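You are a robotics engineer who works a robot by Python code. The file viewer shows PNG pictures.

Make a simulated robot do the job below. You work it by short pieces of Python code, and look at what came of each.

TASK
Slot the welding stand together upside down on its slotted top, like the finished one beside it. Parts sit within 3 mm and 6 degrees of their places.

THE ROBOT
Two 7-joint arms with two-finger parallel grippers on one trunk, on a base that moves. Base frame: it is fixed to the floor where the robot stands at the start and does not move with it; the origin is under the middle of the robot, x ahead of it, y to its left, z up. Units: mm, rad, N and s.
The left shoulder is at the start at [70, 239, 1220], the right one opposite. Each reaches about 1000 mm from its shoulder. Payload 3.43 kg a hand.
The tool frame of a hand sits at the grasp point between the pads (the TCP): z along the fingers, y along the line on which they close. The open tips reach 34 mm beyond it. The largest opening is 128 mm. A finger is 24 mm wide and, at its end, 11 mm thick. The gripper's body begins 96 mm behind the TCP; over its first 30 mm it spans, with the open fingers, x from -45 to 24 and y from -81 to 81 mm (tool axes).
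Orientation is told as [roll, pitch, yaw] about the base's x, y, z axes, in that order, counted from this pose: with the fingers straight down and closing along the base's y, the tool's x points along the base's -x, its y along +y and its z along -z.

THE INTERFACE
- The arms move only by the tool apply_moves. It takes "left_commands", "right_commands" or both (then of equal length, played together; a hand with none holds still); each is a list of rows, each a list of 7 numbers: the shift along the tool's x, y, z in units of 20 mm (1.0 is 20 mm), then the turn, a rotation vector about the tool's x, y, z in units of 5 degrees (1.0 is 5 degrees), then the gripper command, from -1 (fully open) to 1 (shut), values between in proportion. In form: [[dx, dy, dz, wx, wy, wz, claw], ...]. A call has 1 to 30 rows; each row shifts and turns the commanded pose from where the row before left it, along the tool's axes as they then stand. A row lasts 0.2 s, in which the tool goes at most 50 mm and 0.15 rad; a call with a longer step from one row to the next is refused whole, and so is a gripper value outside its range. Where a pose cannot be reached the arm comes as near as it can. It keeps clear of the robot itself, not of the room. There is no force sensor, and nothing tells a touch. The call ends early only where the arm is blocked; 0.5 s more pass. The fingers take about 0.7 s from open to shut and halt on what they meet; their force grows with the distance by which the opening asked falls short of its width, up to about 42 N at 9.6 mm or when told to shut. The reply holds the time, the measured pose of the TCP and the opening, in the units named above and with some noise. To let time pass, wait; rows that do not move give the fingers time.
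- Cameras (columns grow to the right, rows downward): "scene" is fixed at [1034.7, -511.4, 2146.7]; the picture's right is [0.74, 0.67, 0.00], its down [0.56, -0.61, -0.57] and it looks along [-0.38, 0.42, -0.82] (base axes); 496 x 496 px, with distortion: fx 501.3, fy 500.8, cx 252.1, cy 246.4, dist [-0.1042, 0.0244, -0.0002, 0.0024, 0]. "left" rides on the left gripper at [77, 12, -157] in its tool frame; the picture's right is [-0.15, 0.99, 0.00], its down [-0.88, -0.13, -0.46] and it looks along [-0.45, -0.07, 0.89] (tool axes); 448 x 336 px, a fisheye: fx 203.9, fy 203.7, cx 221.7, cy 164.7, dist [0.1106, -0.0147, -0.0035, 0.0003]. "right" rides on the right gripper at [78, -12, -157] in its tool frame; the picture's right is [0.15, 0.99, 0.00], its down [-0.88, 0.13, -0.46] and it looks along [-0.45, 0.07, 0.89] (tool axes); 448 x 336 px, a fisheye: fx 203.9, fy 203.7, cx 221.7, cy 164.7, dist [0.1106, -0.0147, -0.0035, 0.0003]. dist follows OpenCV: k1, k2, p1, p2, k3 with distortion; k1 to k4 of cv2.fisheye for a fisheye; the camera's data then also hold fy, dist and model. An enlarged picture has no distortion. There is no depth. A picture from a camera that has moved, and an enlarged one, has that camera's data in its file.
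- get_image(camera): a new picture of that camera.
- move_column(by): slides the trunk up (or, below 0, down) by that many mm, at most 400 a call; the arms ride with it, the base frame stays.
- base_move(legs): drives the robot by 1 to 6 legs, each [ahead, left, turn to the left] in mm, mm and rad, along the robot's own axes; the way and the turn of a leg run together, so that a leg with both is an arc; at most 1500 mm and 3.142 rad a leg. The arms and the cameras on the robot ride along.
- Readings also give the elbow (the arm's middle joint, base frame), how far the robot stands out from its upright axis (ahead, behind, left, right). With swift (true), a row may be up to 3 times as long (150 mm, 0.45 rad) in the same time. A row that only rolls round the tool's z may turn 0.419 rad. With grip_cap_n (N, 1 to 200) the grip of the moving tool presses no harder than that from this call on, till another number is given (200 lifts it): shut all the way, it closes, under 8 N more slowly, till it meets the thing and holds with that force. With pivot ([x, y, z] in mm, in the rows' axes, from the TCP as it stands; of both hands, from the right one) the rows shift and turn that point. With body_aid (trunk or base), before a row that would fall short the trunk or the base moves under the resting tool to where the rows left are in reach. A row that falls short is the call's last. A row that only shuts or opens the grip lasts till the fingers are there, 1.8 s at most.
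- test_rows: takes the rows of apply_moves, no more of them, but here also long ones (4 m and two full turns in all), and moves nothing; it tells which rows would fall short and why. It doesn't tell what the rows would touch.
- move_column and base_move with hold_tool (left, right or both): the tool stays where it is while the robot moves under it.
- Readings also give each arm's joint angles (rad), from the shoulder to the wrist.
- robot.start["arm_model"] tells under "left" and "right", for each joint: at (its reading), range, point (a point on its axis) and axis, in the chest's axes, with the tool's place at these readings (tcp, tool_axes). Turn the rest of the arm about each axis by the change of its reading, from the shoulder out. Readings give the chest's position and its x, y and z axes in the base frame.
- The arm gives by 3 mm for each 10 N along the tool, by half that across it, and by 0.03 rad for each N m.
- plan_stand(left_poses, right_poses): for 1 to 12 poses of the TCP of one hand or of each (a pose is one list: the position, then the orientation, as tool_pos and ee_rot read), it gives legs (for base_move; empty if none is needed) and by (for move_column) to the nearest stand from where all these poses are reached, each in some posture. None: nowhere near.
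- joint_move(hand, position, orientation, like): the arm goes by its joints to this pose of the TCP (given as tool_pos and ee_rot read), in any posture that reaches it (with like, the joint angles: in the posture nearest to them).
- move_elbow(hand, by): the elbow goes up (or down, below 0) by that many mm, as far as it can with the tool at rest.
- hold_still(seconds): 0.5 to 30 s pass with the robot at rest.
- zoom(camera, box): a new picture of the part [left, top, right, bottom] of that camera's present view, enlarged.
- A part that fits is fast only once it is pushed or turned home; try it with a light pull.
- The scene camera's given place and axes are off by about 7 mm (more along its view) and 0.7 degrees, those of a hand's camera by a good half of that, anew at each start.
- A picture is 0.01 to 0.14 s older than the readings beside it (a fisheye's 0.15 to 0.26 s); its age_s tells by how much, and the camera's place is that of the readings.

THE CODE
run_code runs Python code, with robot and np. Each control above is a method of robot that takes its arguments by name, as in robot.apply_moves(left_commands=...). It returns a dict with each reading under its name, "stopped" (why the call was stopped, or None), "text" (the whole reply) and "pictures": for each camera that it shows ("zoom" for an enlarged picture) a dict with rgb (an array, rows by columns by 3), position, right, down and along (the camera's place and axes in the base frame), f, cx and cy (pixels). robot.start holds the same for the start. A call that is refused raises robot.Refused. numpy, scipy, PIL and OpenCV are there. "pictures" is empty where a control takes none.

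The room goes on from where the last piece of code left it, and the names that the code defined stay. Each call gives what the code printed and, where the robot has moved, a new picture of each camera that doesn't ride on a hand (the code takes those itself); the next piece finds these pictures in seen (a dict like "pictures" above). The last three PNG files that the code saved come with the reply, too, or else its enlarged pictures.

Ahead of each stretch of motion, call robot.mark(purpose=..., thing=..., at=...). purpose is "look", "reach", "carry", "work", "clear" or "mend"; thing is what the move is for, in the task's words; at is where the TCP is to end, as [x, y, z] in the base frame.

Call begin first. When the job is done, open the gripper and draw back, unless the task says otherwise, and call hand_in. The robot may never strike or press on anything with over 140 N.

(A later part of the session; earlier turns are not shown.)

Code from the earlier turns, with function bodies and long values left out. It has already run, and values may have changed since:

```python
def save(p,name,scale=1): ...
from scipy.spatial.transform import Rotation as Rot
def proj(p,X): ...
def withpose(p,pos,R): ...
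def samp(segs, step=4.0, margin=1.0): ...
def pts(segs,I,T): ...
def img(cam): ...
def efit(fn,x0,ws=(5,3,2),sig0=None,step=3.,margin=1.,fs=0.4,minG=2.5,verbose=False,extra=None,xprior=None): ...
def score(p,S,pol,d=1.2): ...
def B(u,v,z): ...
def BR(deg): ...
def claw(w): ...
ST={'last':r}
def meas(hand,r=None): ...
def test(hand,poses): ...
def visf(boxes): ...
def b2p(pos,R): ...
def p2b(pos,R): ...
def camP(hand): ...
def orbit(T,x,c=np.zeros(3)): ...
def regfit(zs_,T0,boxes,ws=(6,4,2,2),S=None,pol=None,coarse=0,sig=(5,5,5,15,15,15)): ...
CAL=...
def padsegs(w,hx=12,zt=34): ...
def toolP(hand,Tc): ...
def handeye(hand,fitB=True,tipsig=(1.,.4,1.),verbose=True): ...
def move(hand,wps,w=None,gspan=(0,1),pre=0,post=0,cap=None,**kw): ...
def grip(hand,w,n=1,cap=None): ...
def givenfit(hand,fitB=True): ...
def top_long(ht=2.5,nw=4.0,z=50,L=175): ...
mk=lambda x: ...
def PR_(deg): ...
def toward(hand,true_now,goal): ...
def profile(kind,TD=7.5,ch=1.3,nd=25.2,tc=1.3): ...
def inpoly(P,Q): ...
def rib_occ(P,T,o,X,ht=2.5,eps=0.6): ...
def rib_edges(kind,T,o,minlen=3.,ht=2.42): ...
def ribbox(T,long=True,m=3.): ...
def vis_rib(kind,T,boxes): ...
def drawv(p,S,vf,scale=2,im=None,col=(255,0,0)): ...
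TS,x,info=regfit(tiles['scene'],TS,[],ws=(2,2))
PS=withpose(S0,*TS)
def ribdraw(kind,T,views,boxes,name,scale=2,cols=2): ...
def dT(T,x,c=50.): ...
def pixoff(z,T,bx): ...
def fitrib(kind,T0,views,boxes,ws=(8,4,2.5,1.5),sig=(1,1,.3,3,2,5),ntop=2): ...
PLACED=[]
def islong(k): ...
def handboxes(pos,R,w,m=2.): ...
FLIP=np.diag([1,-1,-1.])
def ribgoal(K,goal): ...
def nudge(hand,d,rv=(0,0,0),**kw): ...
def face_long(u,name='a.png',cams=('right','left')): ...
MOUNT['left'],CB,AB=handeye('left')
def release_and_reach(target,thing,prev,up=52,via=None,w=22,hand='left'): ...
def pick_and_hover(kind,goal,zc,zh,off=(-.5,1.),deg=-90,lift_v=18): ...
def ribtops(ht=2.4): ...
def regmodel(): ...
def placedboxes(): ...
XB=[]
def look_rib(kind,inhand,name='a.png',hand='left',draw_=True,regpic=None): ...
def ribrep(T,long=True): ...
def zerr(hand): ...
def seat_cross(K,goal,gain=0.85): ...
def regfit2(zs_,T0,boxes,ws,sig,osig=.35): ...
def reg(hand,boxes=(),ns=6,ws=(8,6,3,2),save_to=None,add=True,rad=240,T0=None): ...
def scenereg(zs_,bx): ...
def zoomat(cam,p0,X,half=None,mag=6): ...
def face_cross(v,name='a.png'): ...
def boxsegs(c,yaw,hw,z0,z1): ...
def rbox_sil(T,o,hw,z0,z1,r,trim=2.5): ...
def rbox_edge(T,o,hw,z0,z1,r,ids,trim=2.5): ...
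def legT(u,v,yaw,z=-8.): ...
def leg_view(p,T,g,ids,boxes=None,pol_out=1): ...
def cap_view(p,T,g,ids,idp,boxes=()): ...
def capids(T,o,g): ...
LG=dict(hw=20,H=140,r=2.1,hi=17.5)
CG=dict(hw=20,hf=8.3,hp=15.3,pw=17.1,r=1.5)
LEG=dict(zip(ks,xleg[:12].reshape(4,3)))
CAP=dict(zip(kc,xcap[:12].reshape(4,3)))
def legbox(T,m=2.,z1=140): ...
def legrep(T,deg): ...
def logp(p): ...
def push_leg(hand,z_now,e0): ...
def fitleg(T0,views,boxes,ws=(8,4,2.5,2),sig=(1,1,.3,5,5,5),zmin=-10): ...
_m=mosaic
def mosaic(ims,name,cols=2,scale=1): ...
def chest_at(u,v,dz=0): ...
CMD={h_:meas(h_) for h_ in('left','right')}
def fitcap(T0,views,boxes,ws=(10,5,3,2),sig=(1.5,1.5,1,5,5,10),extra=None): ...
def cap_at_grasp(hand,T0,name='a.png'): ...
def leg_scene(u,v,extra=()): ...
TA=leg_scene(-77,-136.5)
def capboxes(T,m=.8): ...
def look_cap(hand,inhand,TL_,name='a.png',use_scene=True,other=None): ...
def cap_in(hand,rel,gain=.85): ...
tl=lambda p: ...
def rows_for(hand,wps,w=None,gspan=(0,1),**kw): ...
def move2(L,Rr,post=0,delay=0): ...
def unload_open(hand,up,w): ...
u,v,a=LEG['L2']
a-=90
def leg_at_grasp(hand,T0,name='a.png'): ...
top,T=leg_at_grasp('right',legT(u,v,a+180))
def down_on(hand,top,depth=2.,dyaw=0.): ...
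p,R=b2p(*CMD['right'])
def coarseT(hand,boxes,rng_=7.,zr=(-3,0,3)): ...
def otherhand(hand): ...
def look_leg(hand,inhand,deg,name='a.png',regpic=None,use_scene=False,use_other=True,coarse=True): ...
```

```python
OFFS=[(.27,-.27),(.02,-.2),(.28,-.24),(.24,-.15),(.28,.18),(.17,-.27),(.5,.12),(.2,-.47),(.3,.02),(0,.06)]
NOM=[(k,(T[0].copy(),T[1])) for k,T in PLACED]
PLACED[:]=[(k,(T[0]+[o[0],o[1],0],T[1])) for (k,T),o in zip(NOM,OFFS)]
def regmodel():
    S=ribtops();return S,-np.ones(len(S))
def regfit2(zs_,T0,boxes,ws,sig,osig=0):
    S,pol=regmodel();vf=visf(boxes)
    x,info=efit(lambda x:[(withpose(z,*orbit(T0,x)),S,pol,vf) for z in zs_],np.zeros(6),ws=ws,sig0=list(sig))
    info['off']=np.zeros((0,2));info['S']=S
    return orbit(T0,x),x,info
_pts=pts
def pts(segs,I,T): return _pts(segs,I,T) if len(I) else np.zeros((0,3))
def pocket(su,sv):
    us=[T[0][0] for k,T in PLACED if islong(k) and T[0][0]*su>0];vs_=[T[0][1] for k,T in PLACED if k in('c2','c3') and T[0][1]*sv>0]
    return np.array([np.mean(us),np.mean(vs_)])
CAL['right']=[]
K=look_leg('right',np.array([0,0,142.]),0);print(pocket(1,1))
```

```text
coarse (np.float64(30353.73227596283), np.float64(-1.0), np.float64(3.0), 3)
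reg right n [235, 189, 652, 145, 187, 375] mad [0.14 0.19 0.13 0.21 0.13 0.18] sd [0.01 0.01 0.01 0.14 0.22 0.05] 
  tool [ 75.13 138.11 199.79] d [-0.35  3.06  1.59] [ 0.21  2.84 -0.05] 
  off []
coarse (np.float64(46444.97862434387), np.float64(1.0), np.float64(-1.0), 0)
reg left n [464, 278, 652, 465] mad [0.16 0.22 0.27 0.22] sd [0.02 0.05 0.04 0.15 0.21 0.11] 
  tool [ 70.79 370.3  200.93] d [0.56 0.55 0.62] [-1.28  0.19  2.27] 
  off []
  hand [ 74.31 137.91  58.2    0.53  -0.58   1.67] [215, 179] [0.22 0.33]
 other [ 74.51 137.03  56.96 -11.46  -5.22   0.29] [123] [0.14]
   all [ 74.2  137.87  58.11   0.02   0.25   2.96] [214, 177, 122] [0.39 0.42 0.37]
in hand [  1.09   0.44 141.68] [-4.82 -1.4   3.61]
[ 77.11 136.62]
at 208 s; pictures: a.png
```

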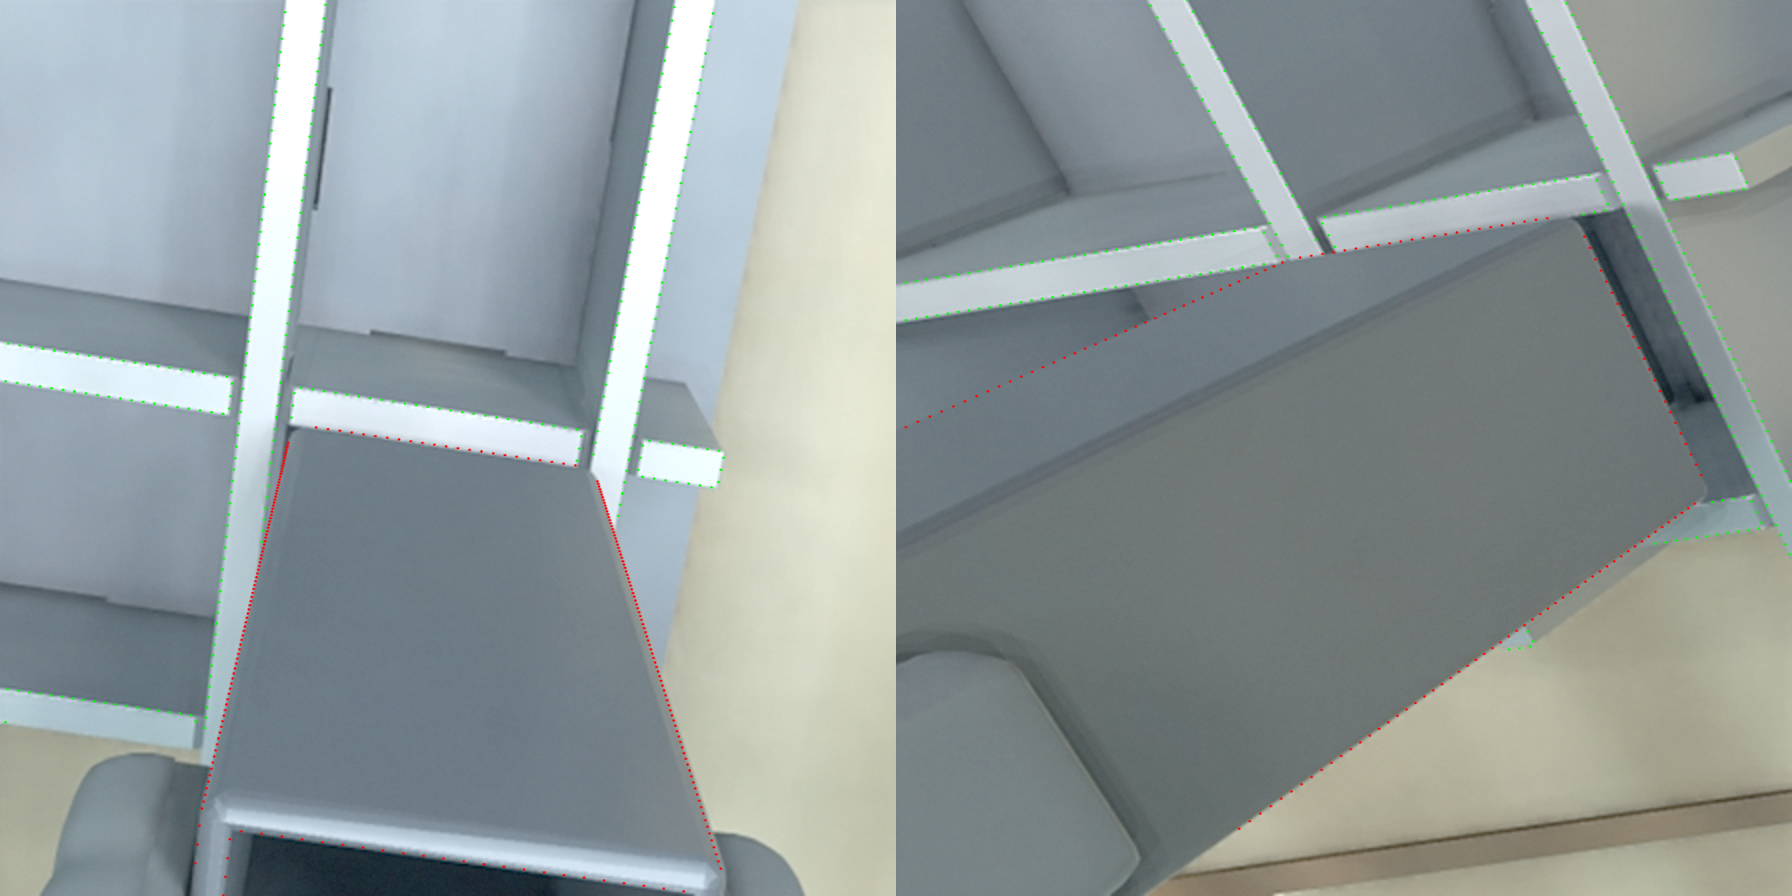

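```python
r=nudge('right',[2.65,-1.15,-5],rv=(0,0,-2),vmax=2.5,post=4)
K=look_leg('right',np.array([1.0,.4,141.7]),0)
```

```text
t 209.0 rows 7 right P [ 78.36 135.82 191.6 ] err [-0.29  1.47 -1.4 ] [-5.   -2.99  1.4 ] w 39.6 z 1221.7
coarse (np.float64(29598.86514186859), np.float64(-1.0), np.float64(1.0), 3)
reg right n [418, 188, 149, 687, 168, 215] mad [0.18 0.27 0.18 0.11 0.18 0.21] sd [0.01 0.01 0.02 0.14 0.22 0.06] 
  tool [ 77.8  136.63 194.05] d [-0.56  0.81  2.44] [ 0.43  2.4  -0.31] 
  off []
coarse (np.float64(47001.38307571411), np.float64(1.0), np.float64(-1.0), 0)
reg left n [463, 342, 652, 466] mad [0.17 0.21 0.27 0.2 ] sd [0.02 0.05 0.04 0.15 0.2  0.11] 
  tool [ 70.83 370.25 200.87] d [0.59 0.5  0.56] [-1.32  0.29  2.16] 
  off []
  hand [ 75.76 135.85  52.33  -4.19   8.58  -1.76] [223, 177] [0.39 0.29]
 other [ 77.08 136.01  51.69 -11.69  -5.28   0.47] [123] [0.14]
   all [ 76.91 136.46  52.38   0.64   0.35   2.32] [209, 176, 123] [0.16 0.31 0.23]
in hand [  0.98   0.48 141.67] [-5.21 -0.94  3.23]
at 209 s; pictures: scene, a.png
```

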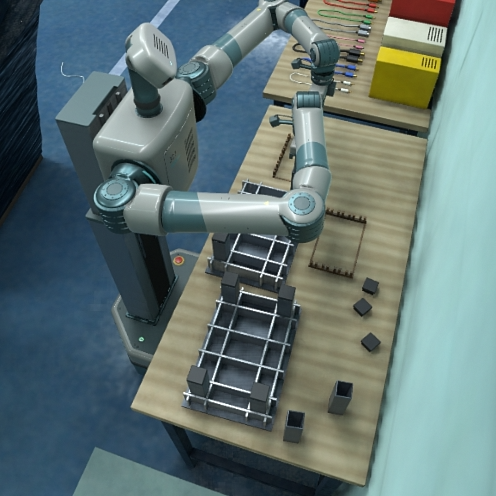

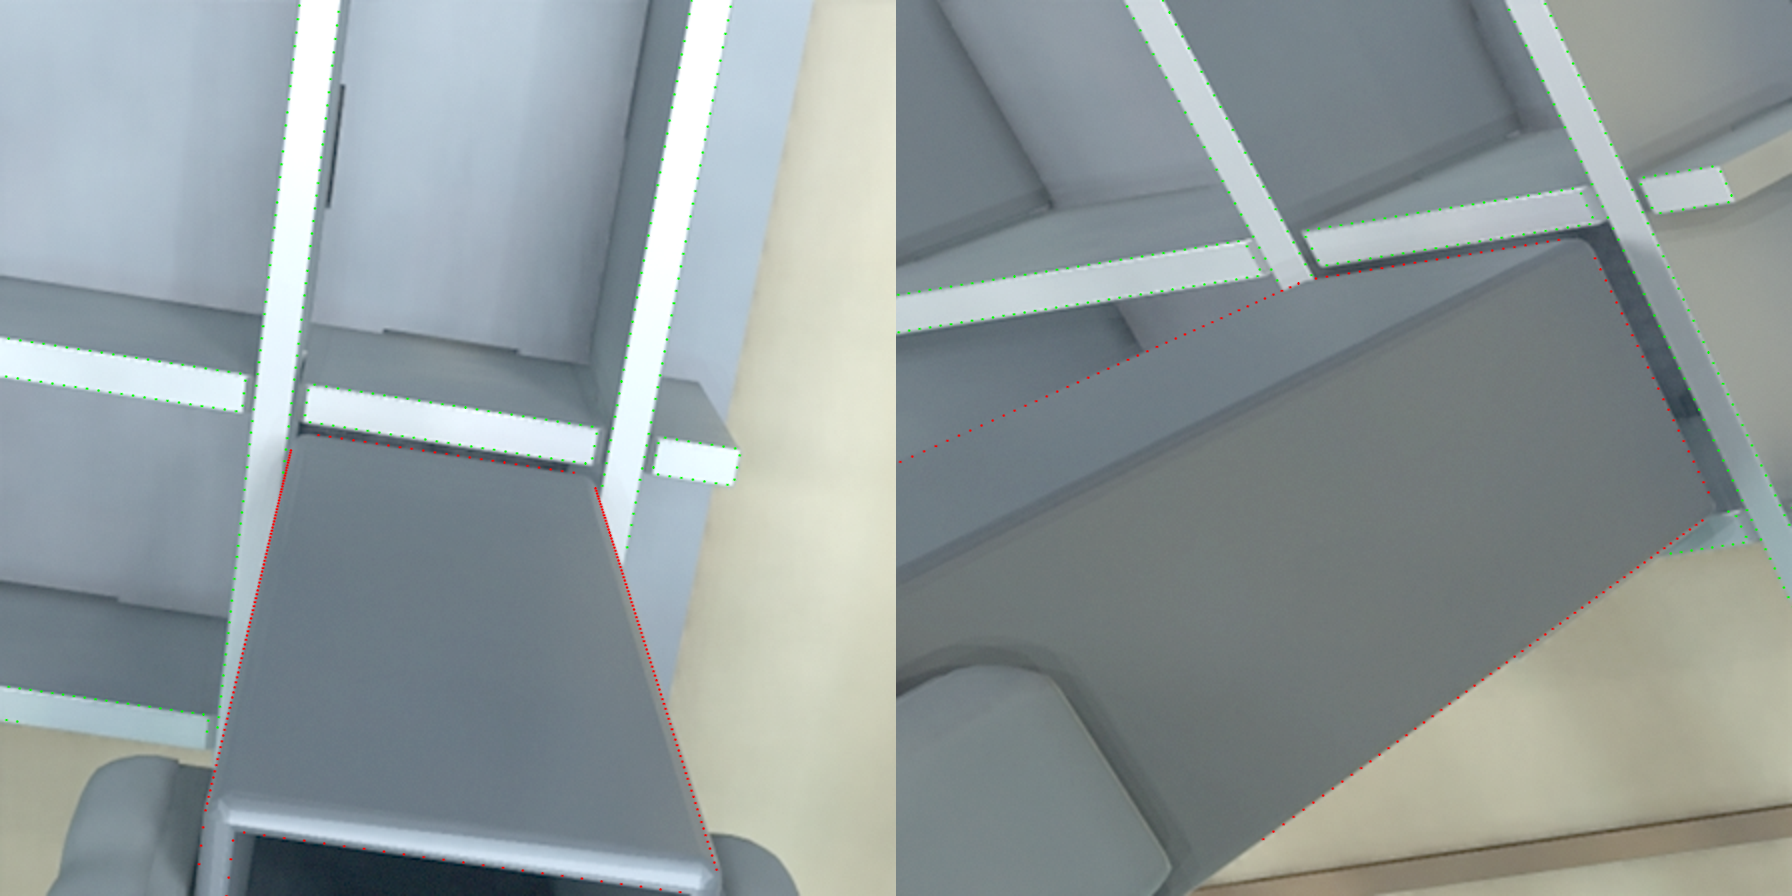

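```python
def seat_leg(hand,K,goal,gain=.8):
    rp=legrep(K['leg'],0);e0=zerr(hand);p,R=b2p(*CMD[hand]);d=np.r_[(np.array(goal)-rp[:2])*gain,0];R2=Rot.from_rotvec([0,0,-rp[5]*.7e-3]).as_matrix()@R
    move(hand,[p2b(p+d+[0,0,-max(rp[2]-52,.4)],R2),p2b(p+d+[0,0,44-rp[2]],R2)],vmax=2,blend=0,post=1)
    if zerr(hand)-e0>3: print('held at the mouth');return False
    return push_leg(hand,44,e0)
ok=seat_leg('right',K,pocket(1,1));print(ok)
if not ok: robot.hold_still(seconds=.5)
K=look_leg('right',K['ih'],0)
```

```text
t 210.3 rows 6 right P [ 77.61 134.18 184.4 ] err [-1.2  -0.3  -0.22] [-5.01 -3.99  3.02] w 39.6 z 1221.7
t 211.5 rows 4 right P [ 78.47 135.33 158.3 ] err [-0.34  0.85 -0.32] [-3.01 -2.99  1.03] w 39.6 z 1221.7
t 213.2 rows 8 right P [ 78.22 134.79 140.1 ] err [-0.59  0.31  3.98] [-3.01 -3.99  1.03] w 39.6 z 1221.8
True
coarse (np.float64(25804.984592437744), np.float64(-1.0), np.float64(1.0), 3)
reg right n [467, 273, 605, 185, 226, 124] mad [0.22 0.3  0.15 0.2  0.19 0.22] sd [0.01 0.01 0.01 0.11 0.18 0.06] 
  tool [ 77.68 135.79 141.64] d [-0.53  1.    1.53] [0.42 2.32 1.44] 
  off []
coarse (np.float64(46994.22939777374), np.float64(1.0), np.float64(-1.0), 0)
reg left n [470, 358, 617, 466] mad [0.19 0.2  0.26 0.2 ] sd [0.02 0.05 0.04 0.15 0.2  0.11] 
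  tool [ 70.48 370.23 200.84] d [0.51 0.58 0.74] [-1.25 -0.1   2.18] 
  off []
  hand [ 76.6  135.9    0.02   2.87   1.36   0.74] [136, 181] [0.14 0.31]
 other [ 77.22 134.93  -0.03  -2.8   -4.83   1.32] [29] [0.06]
   all [ 76.54 135.89   0.04   2.78   1.74   0.82] [137, 182, 28] [0.16 0.29 0.27]
in hand [  1.38   0.47 141.6 ] [-5.36 -3.43  1.98]
at 213 s; pictures: scene, a.png
```

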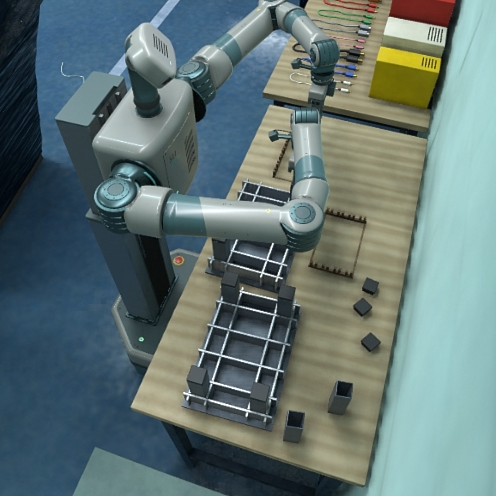

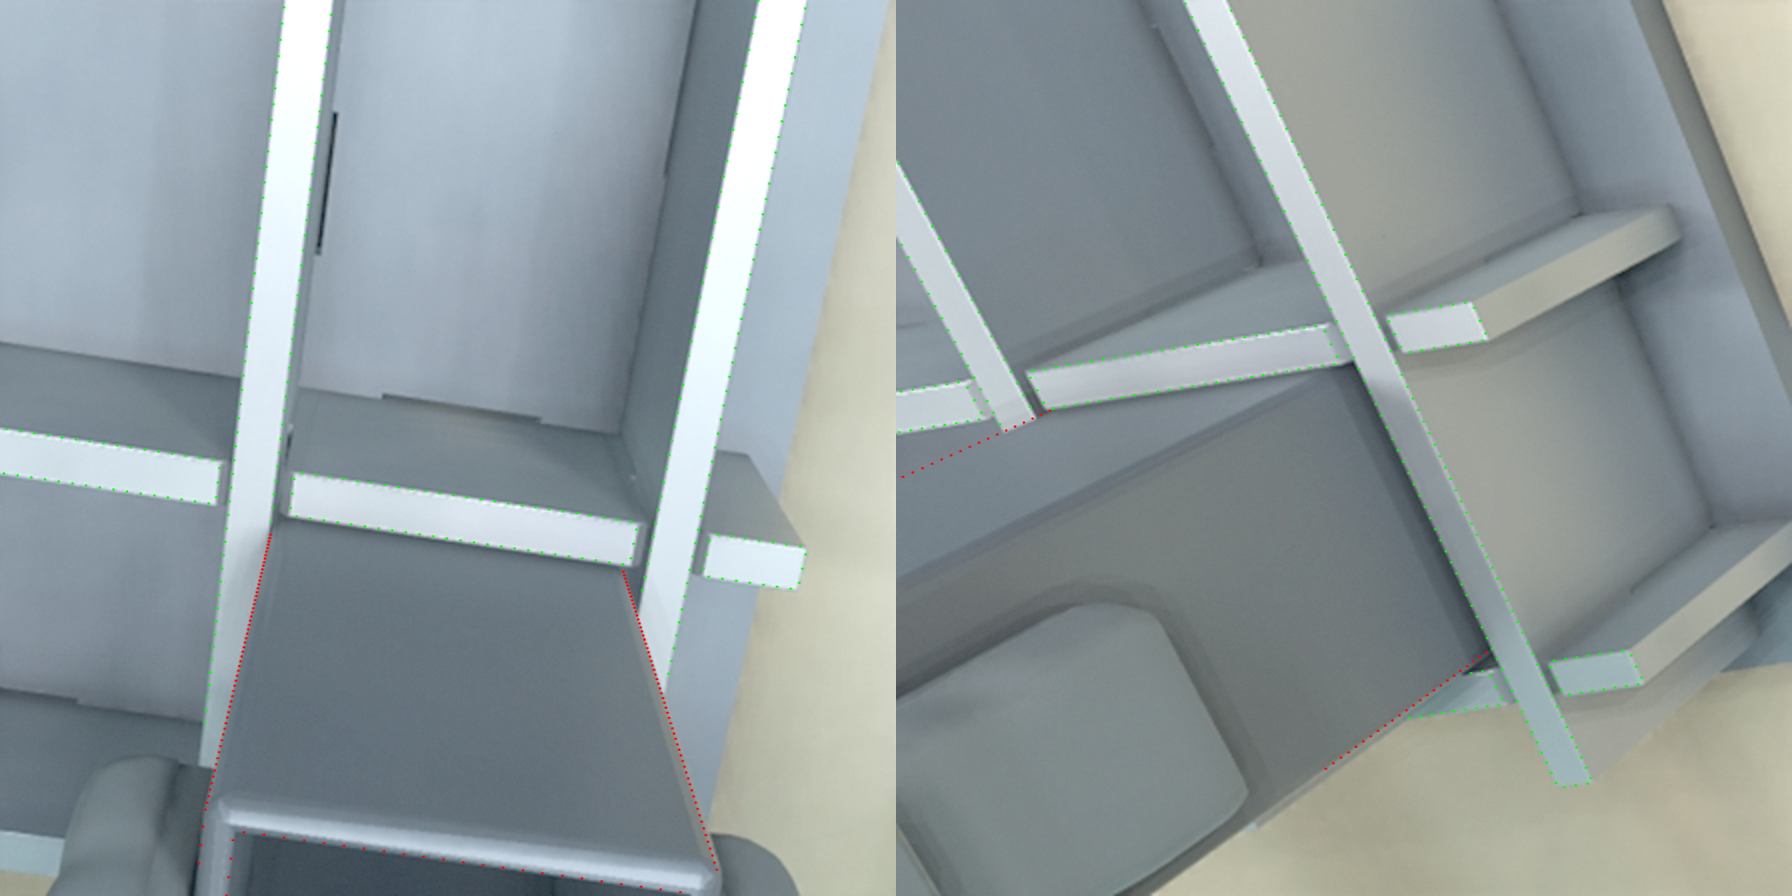

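```python
TB=legT(76.6,135.9,180,0);XB.append(legbox(TB,1.5,141))
def fetch_hover(hand,prev,thing,target,via,zup,w=62,unload=4,zgrasp=135):
    robot.mark(purpose='clear',thing=prev,at=(CMD[hand][0]*[1,1,0]+[0,0,CB[2]+zup]).tolist())
    unload_open(hand,unload,w)
    u,v,z,a=target;robot.mark(purpose='reach',thing=thing,at=B(u,v,zgrasp).tolist())
    p,R=b2p(*CMD[hand])
    return move(hand,[p2b(np.r_[p[:2],zup],R)+(22,)]+via+[(B(u,v,z+22),BR(a)),(B(u,v,z),BR(a),14)],blend=[16]+[70]*len(via)+[11],post=4)
u,v,a=LEG['L3']
r=fetch_hover('right','leg','leg',(u-2,v-3.5,183,a),[(B(290,-200,205),BR(3))],205)
top,T=leg_at_grasp('right',legT(u-2,v-3,a+180,-10.5))
```

```text
open 61.6 [ 77.19 134.71 139.8 ]
t 220.0 rows 26 right P [ 344.88 -460.49  183.5 ] err [-0.97 -0.34  0.5 ] [-5.95 -0.73 -0.37] w 61.6 z 1212.7
leg top [ 344.95 -459.01  130.13] in tool [-0.25  1.78 53.36] tilt [-2.14  1.1   1.35] rel [-4.01 -1.35  1.73] [349] [0.21]
at 220 s; pictures: scene, a.png
```

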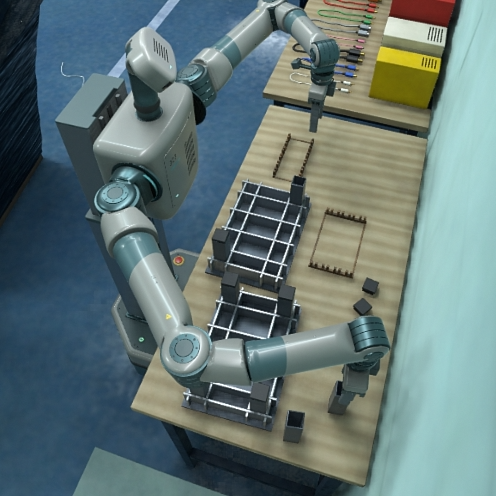

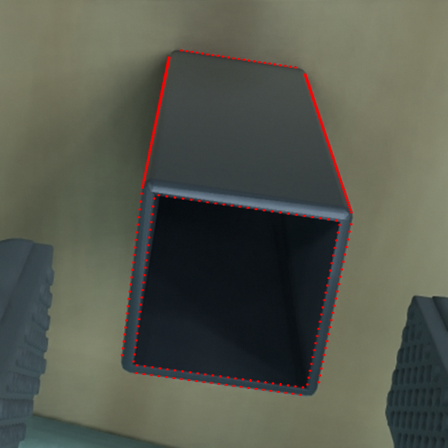

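```python
r=down_on('right',top+[0,-.4,0],dyaw=0)
grip('right',0)
g=pocket(-1,1);robot.mark(purpose='carry',thing='leg',at=B(*g,142).tolist())
p,R=b2p(*CMD['right']);gu,gv=g+[1.5,-2]
r=move('right',[p2b(np.r_[p[:2],215],R)+(20,),(B(290,-210,217),BR(4)),(B(120,-50,217),BR(1)),(B(-60,30,217),BR(0)),(B(gu,gv,217),BR(-.15)),(B(gu,gv,196),BR(-.15),12)],blend=[20,80,70,55,12],post=4,vmax=38,acc=12)
print(r['right_joint angles'])
K=look_leg('right',np.array([1.0,.4,141.7]),0);print(g)
```

```text
t 221.3 rows 6 right P [ 345.43 -458.54  132.8 ] err [-0.48  0.53  1.17] [-6.08  0.26 -0.37] w 61.6 z 1220.2
t 222.3 grip 39.5 P [ 345.44 -458.76  133.  ] err [-0.47  0.31  1.37] [-0.87 -1.11 -0.37] None
t 230.0 rows 33 right P [-75.47 135.15 196.2 ] err [-0.26  0.53  0.2 ] [-1.   -2.    4.02] w 39.5 z 1217.0
[1.74, -0.244, -1.452, 2.063, -1.393, 1.564, -0.826]
coarse (np.float64(38925.76093053818), np.float64(1.0), np.float64(0.0), 0)
reg right n [167, 43, 46, 272, 265, 343] mad [0.12 0.24 0.18 0.17 0.17 0.17] sd [0.02 0.02 0.03 0.18 0.25 0.08] 
  tool [-75.12 135.13 197.22] d [ 0.35 -0.02  1.02] [0.28 1.61 2.57] 
  off []
coarse (np.float64(39712.33800792694), np.float64(1.0), np.float64(-1.0), 0)
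reg left n [237, 663, 668, 209] mad [0.19 0.26 0.26 0.19] sd [0.01 0.05 0.04 0.14 0.21 0.1 ] 
  tool [ 70.84 370.13 200.93] d [0.51 0.42 0.42] [-0.89  0.53  1.89] 
  off []
  hand [-74.86 134.61  54.19  -3.04   0.31   5.34] [216, 182] [0.17 0.4 ]
 other [-74.53 135.05  54.63  -3.38  -2.43  -0.91] [144] [0.13]
   all [-74.79 134.6   54.04  -3.19  -0.03   4.19] [215, 181, 144] [0.17 0.41 0.26]
in hand [ -0.27  -0.43 143.18] [ 2.47 -0.37  0.21]
[-76.7  136.62]
at 230 s; pictures: scene, a.png
```

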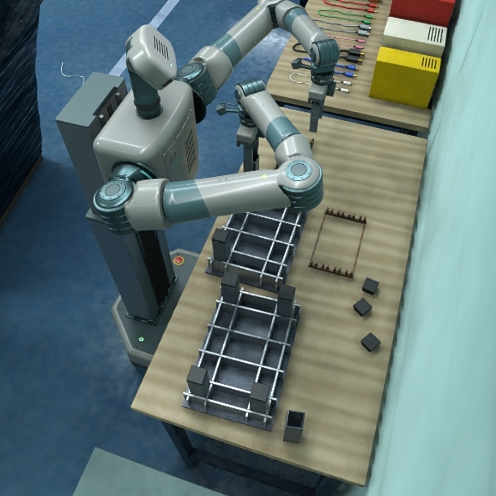

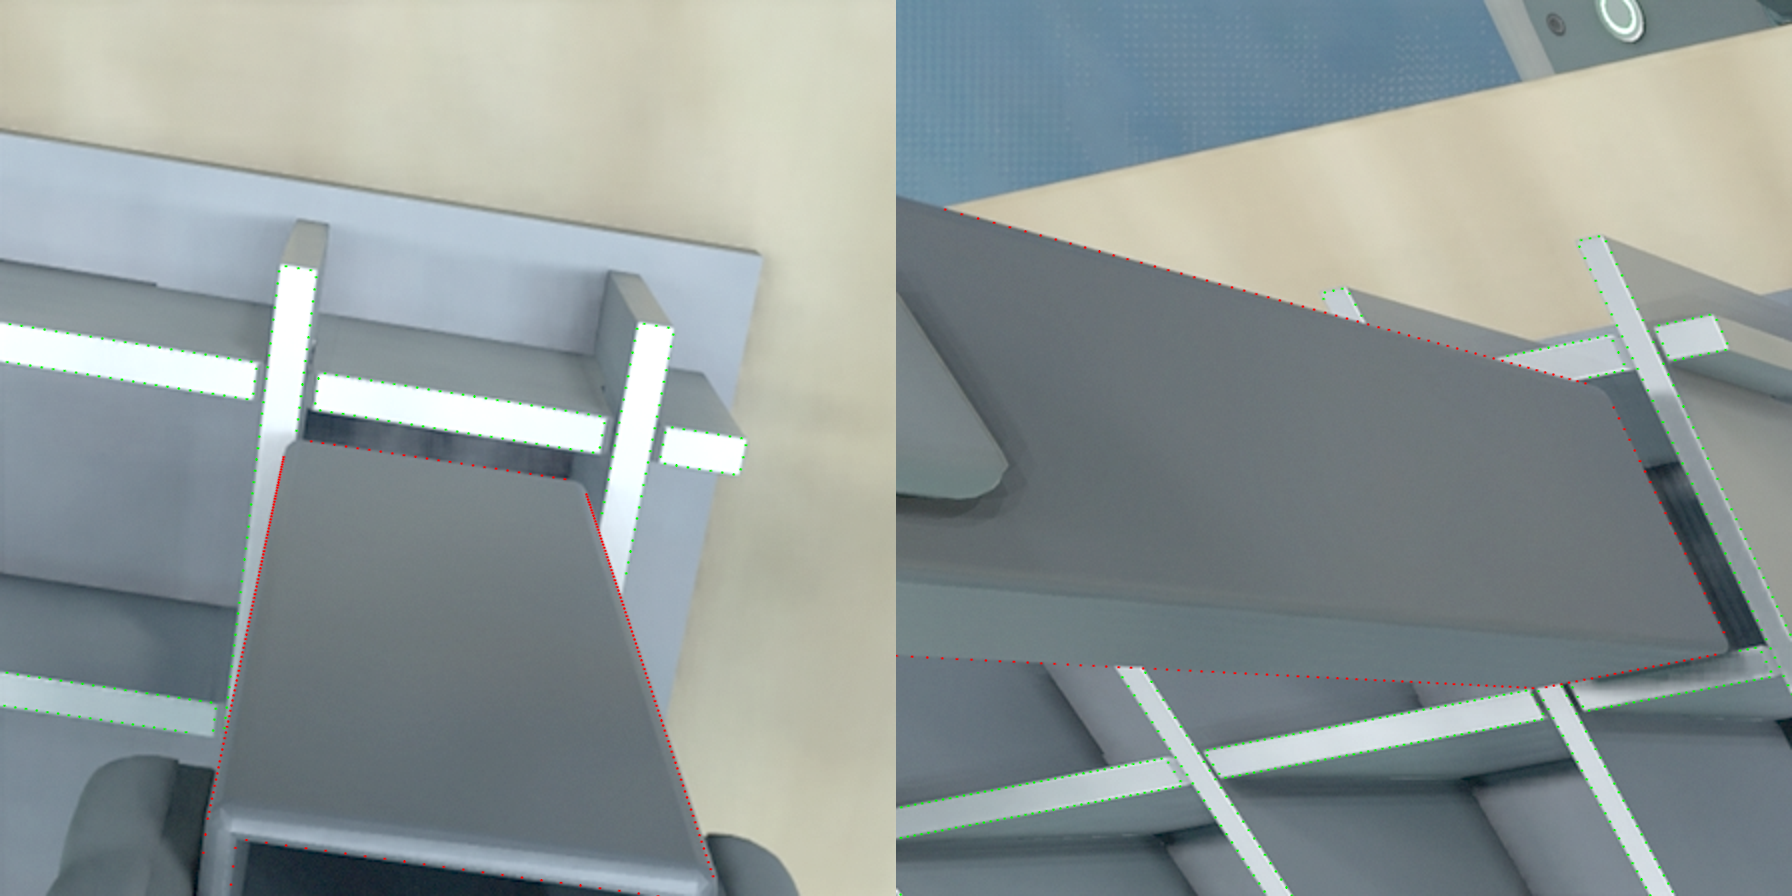

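```python
r=nudge('right',[-1.7,1.8,-1.2],rv=(0,0,-3),vmax=2,post=4)
K=look_leg('right',K['ih'],0)
```

```text
t 231.3 rows 6 right P [-78.29 136.44 194.4 ] err [-1.38  0.01 -0.4 ] [-4.01 -1.98 -0.98] w 39.5 z 1217.0
coarse (np.float64(39283.331134319305), np.float64(1.0), np.float64(2.0), 0)
reg right n [48, 44, 211, 355, 166, 196] mad [0.11 0.28 0.11 0.15 0.13 0.13] sd [0.02 0.02 0.03 0.19 0.27 0.09] 
  tool [-77.47 137.84 195.36] d [0.82 1.4  0.96] [1.47 2.31 1.44] 
  off []
coarse (np.float64(40790.25386238098), np.float64(2.0), np.float64(-1.0), 0)
reg left n [629, 700, 221, 272] mad [0.26 0.27 0.19 0.19] sd [0.01 0.05 0.04 0.14 0.21 0.1 ] 
  tool [ 70.91 370.11 200.92] d [0.58 0.4  0.42] [-0.91  0.64  1.82] 
  off []
  hand [-78.33 136.42  52.45  -9.97   7.89  -8.03] [206, 179] [0.27 0.27]
 other [-76.35 139.47  51.31   0.88  -2.49 -21.17] [111] [0.12]
   all [-77.23 137.02  52.32  -5.44   0.4   -2.93] [208, 182, 129] [0.18 0.39 0.17]
in hand [ -0.28  -0.46 143.04] [ 2.9  -0.07  2.22]
at 231 s; pictures: scene, a.png
```

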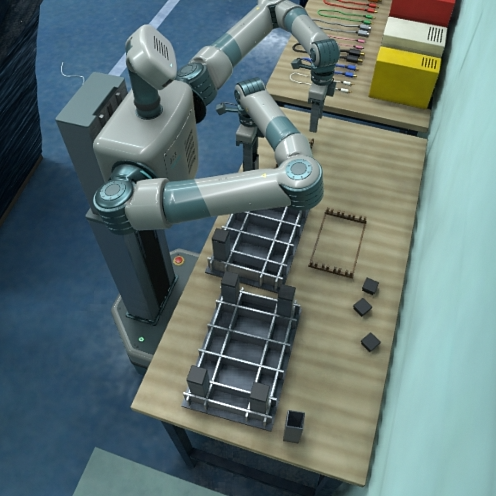

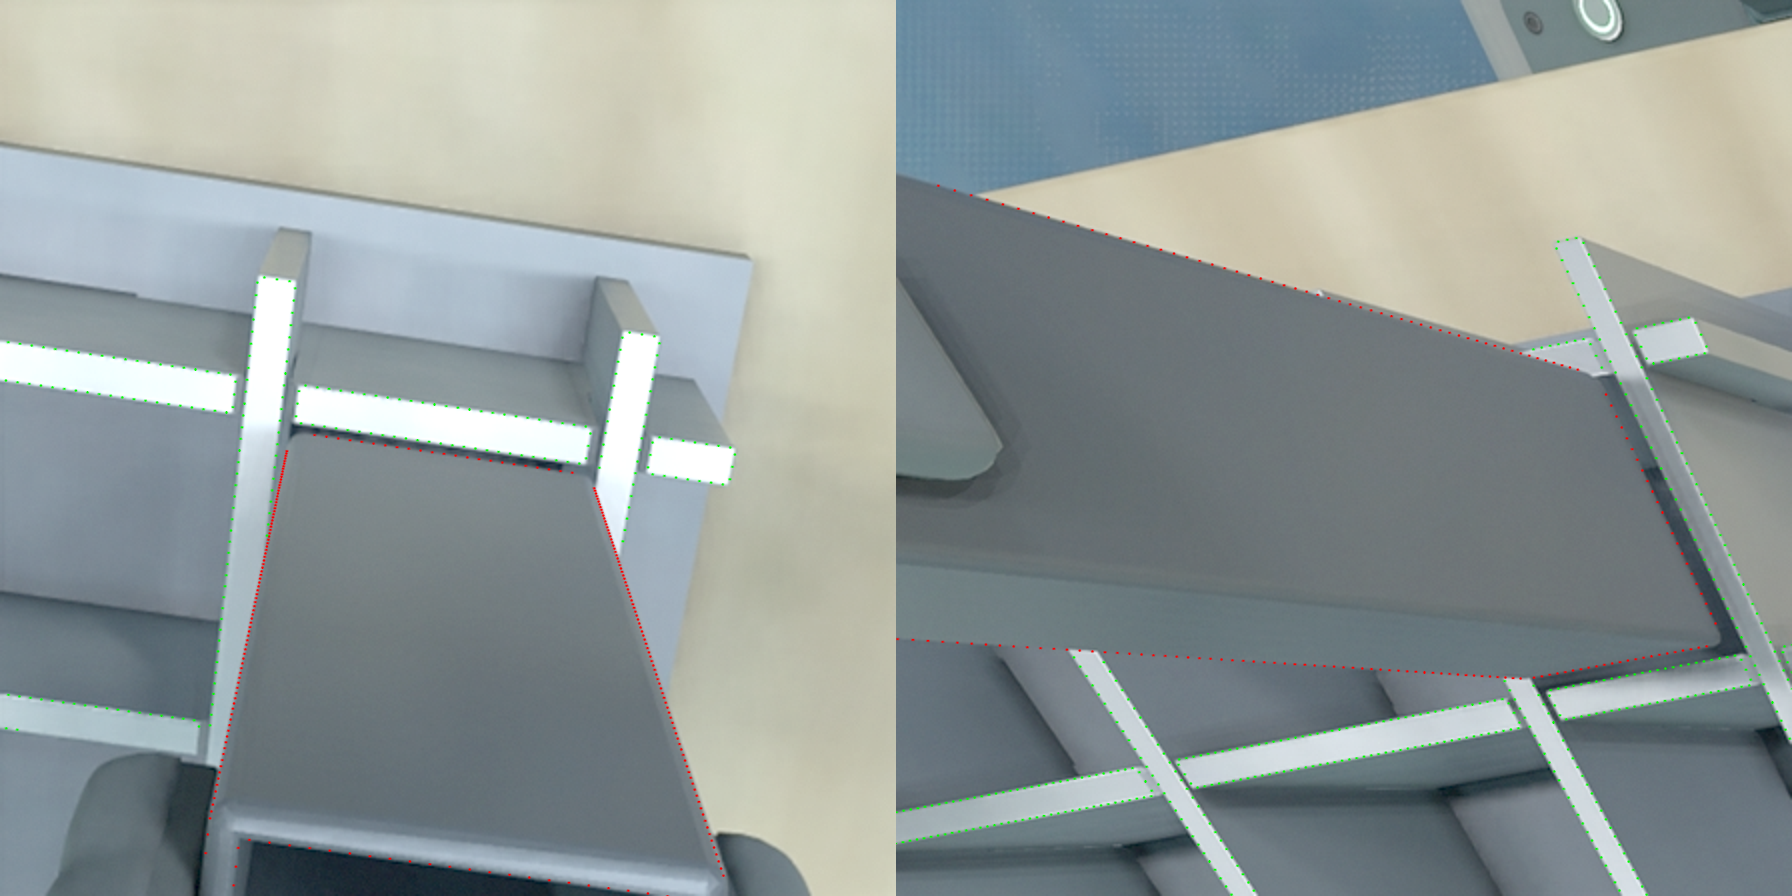

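```python
ok=seat_leg('right',K,g,gain=.5);print(ok)
if not ok: robot.hold_still(seconds=.5)
K=look_leg('right',K['ih'],0)
```

```text
t 232.6 rows 6 right P [-77.87 135.91 186.1 ] err [-1.23 -0.31 -0.37] [-3.01 -1.98 -3.03] w 39.5 z 1217.0
t 233.8 rows 4 right P [-78.98 135.65 160.3 ] err [-2.33 -0.58 -0.17] [-3.    0.02 -3.03] w 39.5 z 1217.1
t 235.4 rows 8 right P [-75.9 135.9 141.2] err [ 0.74 -0.33  3.23] [ 1.   -0.01 -3.03] w 39.5 z 1216.3
True
coarse (np.float64(29044.99414205551), np.float64(-2.0), np.float64(1.0), 3)
reg right n [52, 131, 25, 175, 199, 253] mad [0.14 0.22 0.09 0.12 0.15 0.19] sd [0.02 0.02 0.03 0.2  0.31 0.09] 
  tool [-76.8  136.84 143.13] d [-0.91  0.95  1.92] [-0.91  3.92  1.02] 
  off []
coarse (np.float64(42250.36319923401), np.float64(1.0), np.float64(-1.0), 0)
reg left n [651, 674, 230, 214] mad [0.24 0.27 0.2  0.18] sd [0.01 0.05 0.04 0.14 0.2  0.1 ] 
  tool [ 70.59 369.85 201.  ] d [0.44 0.28 0.6 ] [-0.71  0.2   1.82] 
  off []
  hand [-77.59 136.28   0.22  -3.21   6.88  -6.61] [125, 179] [0.21 0.2 ]
 other [-76.35 141.36   0.09   3.     0.92   7.27] [48] [0.12]
   all [-77.42 136.28   0.24  -3.22   5.63  -7.29] [134, 180, 53] [0.24 0.2  0.24]
in hand [  0.06  -0.58 142.89] [ 3.3  -1.7  -1.72]
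at 235 s; pictures: scene, a.png
```

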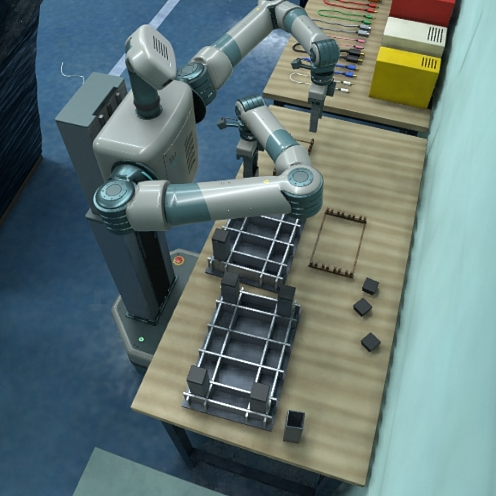

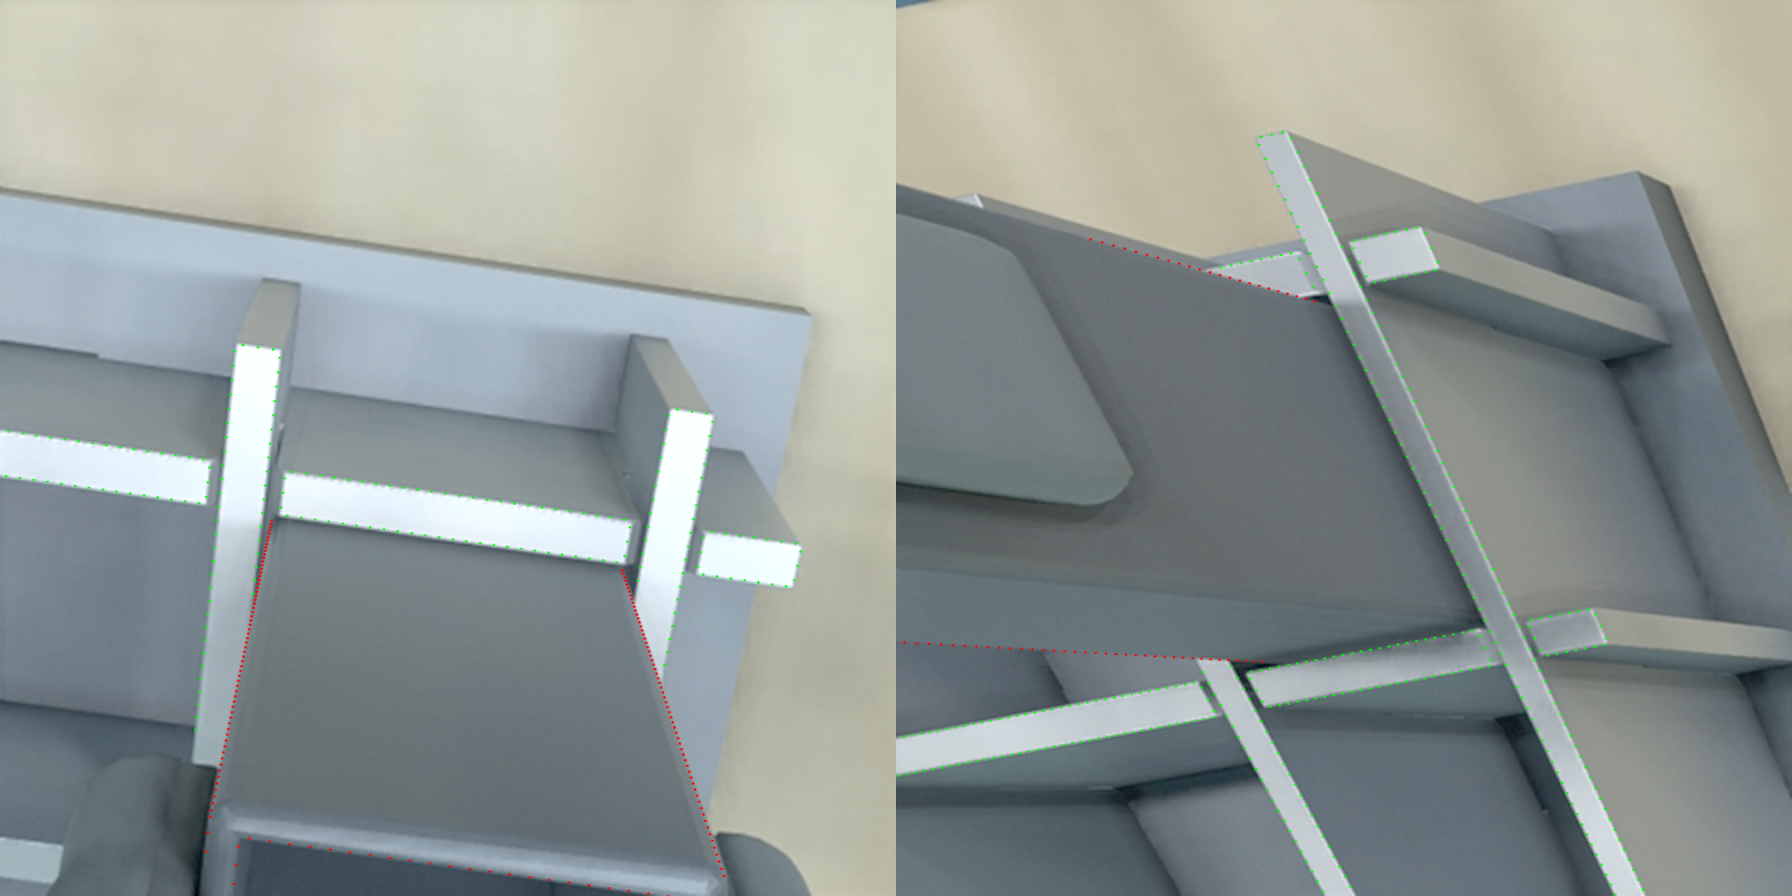

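```python
import inspect
print(meas('right'),meas('left'))
print(len(XB), LEG, CAP)
```

```text
(array([ 299. ,  289.1, 1000.2]), array([[-0.91, -0.41, -0.  ],
       [-0.41,  0.91,  0.  ],
       [ 0.  ,  0.  , -1.  ]])) (array([ 335. ,  562.3, 1059.4]), array([[-0.91, -0.41, -0.  ],
       [-0.41,  0.91,  0.  ],
       [ 0.  ,  0.  , -1.  ]]))
4 {'L1': array([ -97.84, -286.83,    4.19]), 'L2': array([ 261.76, -329.67,   53.57]), 'L3': array([ 347.85, -456.65,    7.03]), 'L4': array([ 257.4 , -559.73,    8.38])} {'C1': array([367.14,  54.02,  -4.27]), 'C2': array([363.85, -80.9 ,  -9.22]), 'C3': array([ 355.34, -156.97,  -33.52]), 'C4': array([ 397.72, -257.76,  -32.74])}
at 235 s; pictures: none, as the robot has not moved
```

```python
I=img('scene');save(I['rgb'],'s.png') if False else None
from PIL import Image
Image.fromarray(I['rgb']).resize((992,992),Image.LANCZOS).save('s.png')
print(b2p(*meas('right'))[0], b2p(*CMD['right'])[0], pocket(1,-1))
print(ST['last']['text'])
```

```text
[-75.9 135.9 141.2] [-76.64 136.23 137.98] [  77.11 -136.7 ]
time_s: 235.4
left_tool_pos: [335.0, 562.3, 1059.4]
left_ee_rot: [0.002, 0.0, 0.423]
left_width: 59.4
left_joint angles: [1.883, 1.347, -1.663, 2.283, 1.756, -1.688, 0.939]
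left_elbow: [28.6, 694.6, 1254.5]
right_tool_pos: [299.0, 289.1, 1000.2]
right_ee_rot: [0.001, 0.0, 0.421]
right_width: 39.5
right_joint angles: [1.672, -0.257, -1.567, 2.077, -1.499, 1.503, -0.801]
right_elbow: [594.0, 128.7, 1258.9]
right joints allow a turn about the tool's z of: [3.84, -2.094]
trunk travel left (down, up): [-700.0, 240.0]
robot x, y, heading: [125.0, 22.4, 0.43]
stands out: [556.0, 299.0, 727.0, 310.0]
chest position: [126.1, 28.2, 1216.3]
chest axes: [[0.9094, 0.416, -0.0027], [-0.416, 0.9094, -0.0022], [0.0015, 0.0032, 1.0]]
at 235 s; pictures: s.png
```

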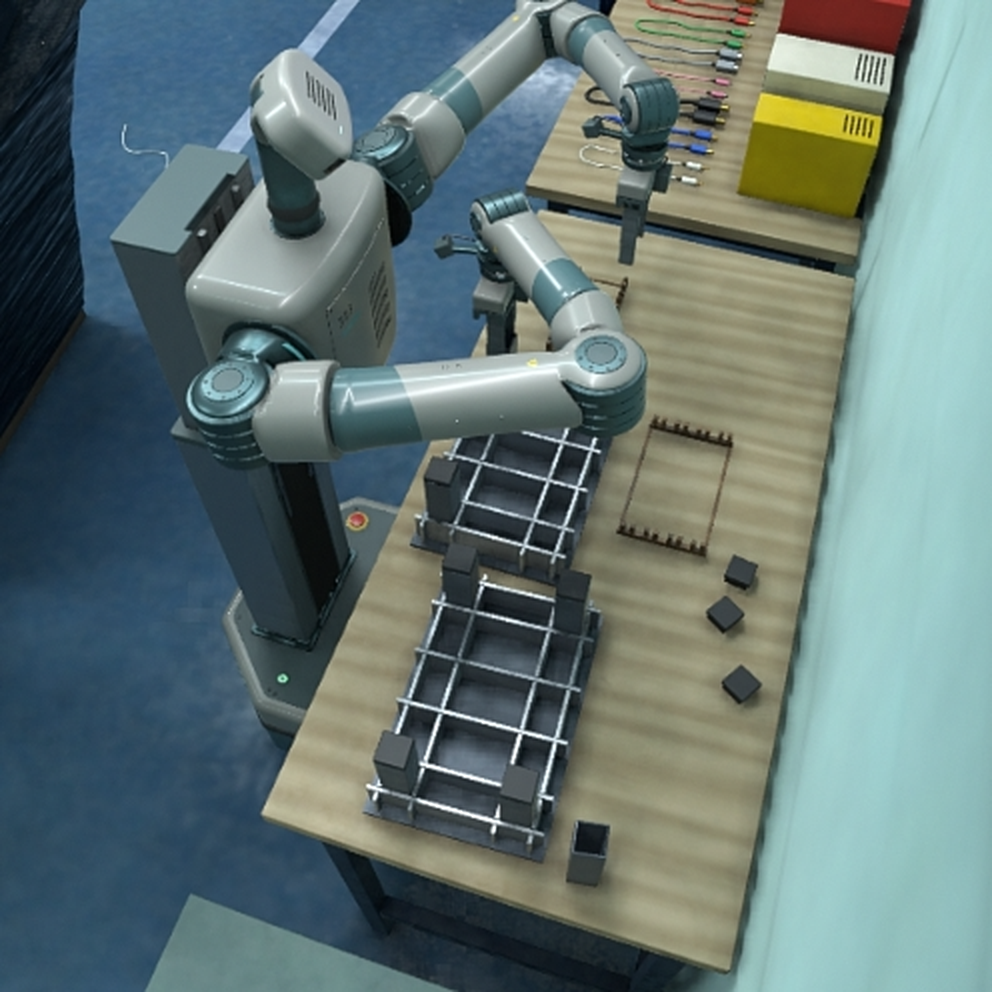

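```python
u,v,a=LEG['L4']
print(test('right',[(B(-76,136,205),BR(0)),(B(190,-200,205),BR(4)),(B(u-2,v-3.5,205),BR(a)),(B(u-2,v-3.5,130),BR(a)),(B(u,v,217),BR(a)),(B(255,-200,217),BR(0)),(B(77,-137,217),BR(0)),(B(77,-137,138),BR(0))]))
z=zoomat('scene',PS,[[u,v,60]],half=40)
T,info,IDs=fitleg(legT(u,v,a+180,-8),[withpose(z,*TS)],[],sig=(3,3,.02,.5,.5,20));print(legrep(T,a),info['n'],info['mad'])
vv=leg_view(withpose(z,*TS),T,LG,IDs[0],[]);save(drawv(withpose(z,*TS),vv[1],vv[3],1),'a.png')
```

```text
every row is in reach
[ 257.69 -559.76   -8.     -0.8    -0.72    3.02] [349] [0.16604522325902835]
at 235 s; pictures: scene, a.png
```

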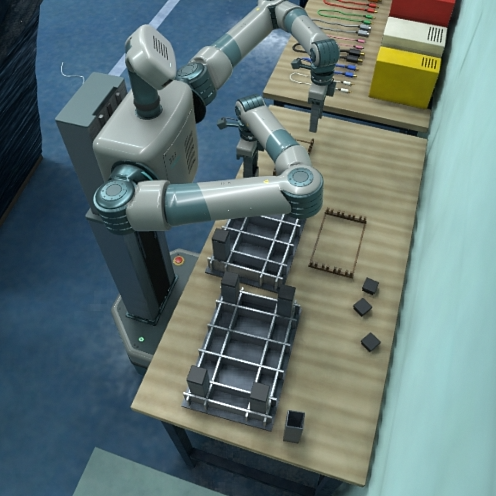

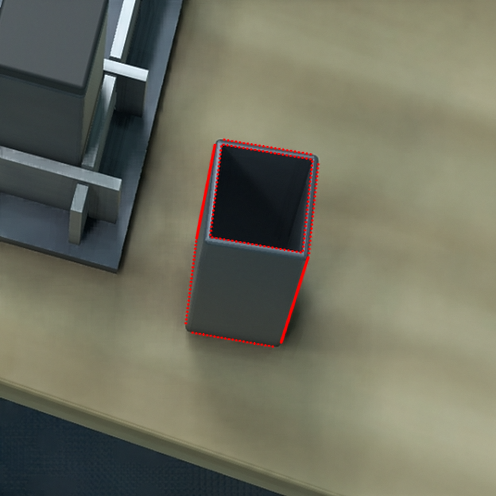

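```python
TC=legT(-77.3,136.3,180,0);XB.append(legbox(TC,1.5,141))
u,v,a=LEG['L4']
r=fetch_hover('right','third leg','fourth leg',(u-2,v-3.5,183,a),[(B(190,-200,208),BR(4))],205)
print(r['right_joint angles'])
top,T=leg_at_grasp('right',legT(u-2,v-3,a+180,-10.5))
```

```text
open 61.8 [-77.23 136.83 140.7 ]
t 242.9 rows 30 right P [ 256.62 -560.6   185.1 ] err [1.22 2.63 2.1 ] [-2.53 -3.41  1.18] w 61.8 z 1220.0
[1.573, 1.148, -1.407, 1.518, -1.585, 1.733, -2.916]
leg top [ 255.74 -560.22  130.85] in tool [ 0.98  0.67 54.25] tilt [ 0.8  -2.33  2.04] rel [-3.45 -0.58  0.85] [350] [0.21]
at 243 s; pictures: scene, a.png
```

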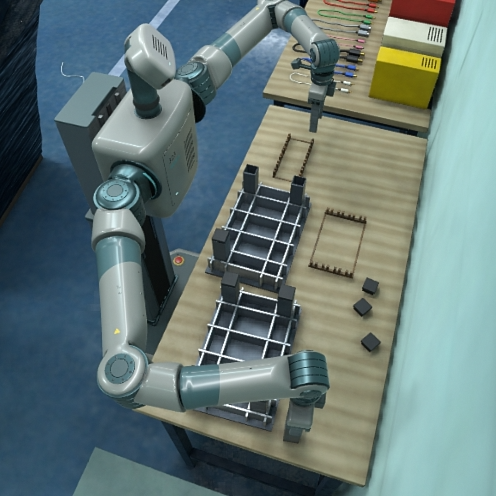

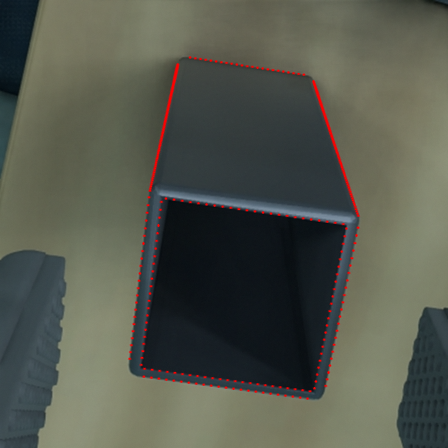

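```python
TB2=leg_scene(76.6,135.9);TC2=leg_scene(-77.3,136.3)
for k in ('C2','C3','C4'):
    u_,v_,a_=CAP[k];z=withpose(zoomat('scene',PS,[[u_,v_,5]],half=20),*TS)
    T0=legT(u_,v_,a_+180,-8)
    try:
        Tq,info,V=fitcap(T0,[z],[],ws=(10,5,3,2),sig=(3,3,.02,.5,.5,20));print(k,legrep(Tq,a_),info['n'],info['mad'])
    except Exception as e: print(k,e)
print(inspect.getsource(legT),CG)
down_on('right',top)
r=grip('right',0)
```

```text
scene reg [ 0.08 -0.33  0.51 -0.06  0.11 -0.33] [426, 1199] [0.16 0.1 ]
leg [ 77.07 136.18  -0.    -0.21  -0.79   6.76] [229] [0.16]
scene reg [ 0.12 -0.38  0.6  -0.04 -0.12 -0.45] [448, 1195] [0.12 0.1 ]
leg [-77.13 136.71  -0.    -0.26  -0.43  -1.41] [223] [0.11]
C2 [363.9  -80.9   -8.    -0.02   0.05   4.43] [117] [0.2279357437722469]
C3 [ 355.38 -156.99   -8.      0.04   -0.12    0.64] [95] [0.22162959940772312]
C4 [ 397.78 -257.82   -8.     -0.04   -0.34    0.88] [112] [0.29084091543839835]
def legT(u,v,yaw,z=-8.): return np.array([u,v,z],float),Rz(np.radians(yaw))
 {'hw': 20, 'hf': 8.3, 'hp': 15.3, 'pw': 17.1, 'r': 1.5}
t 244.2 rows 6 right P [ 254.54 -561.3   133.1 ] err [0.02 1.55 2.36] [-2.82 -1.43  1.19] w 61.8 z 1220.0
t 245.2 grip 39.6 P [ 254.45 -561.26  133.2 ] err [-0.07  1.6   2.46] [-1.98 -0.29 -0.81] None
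at 245 s; pictures: scene, 941_zoom.png, 942_zoom.png, 943_zoom.png
```

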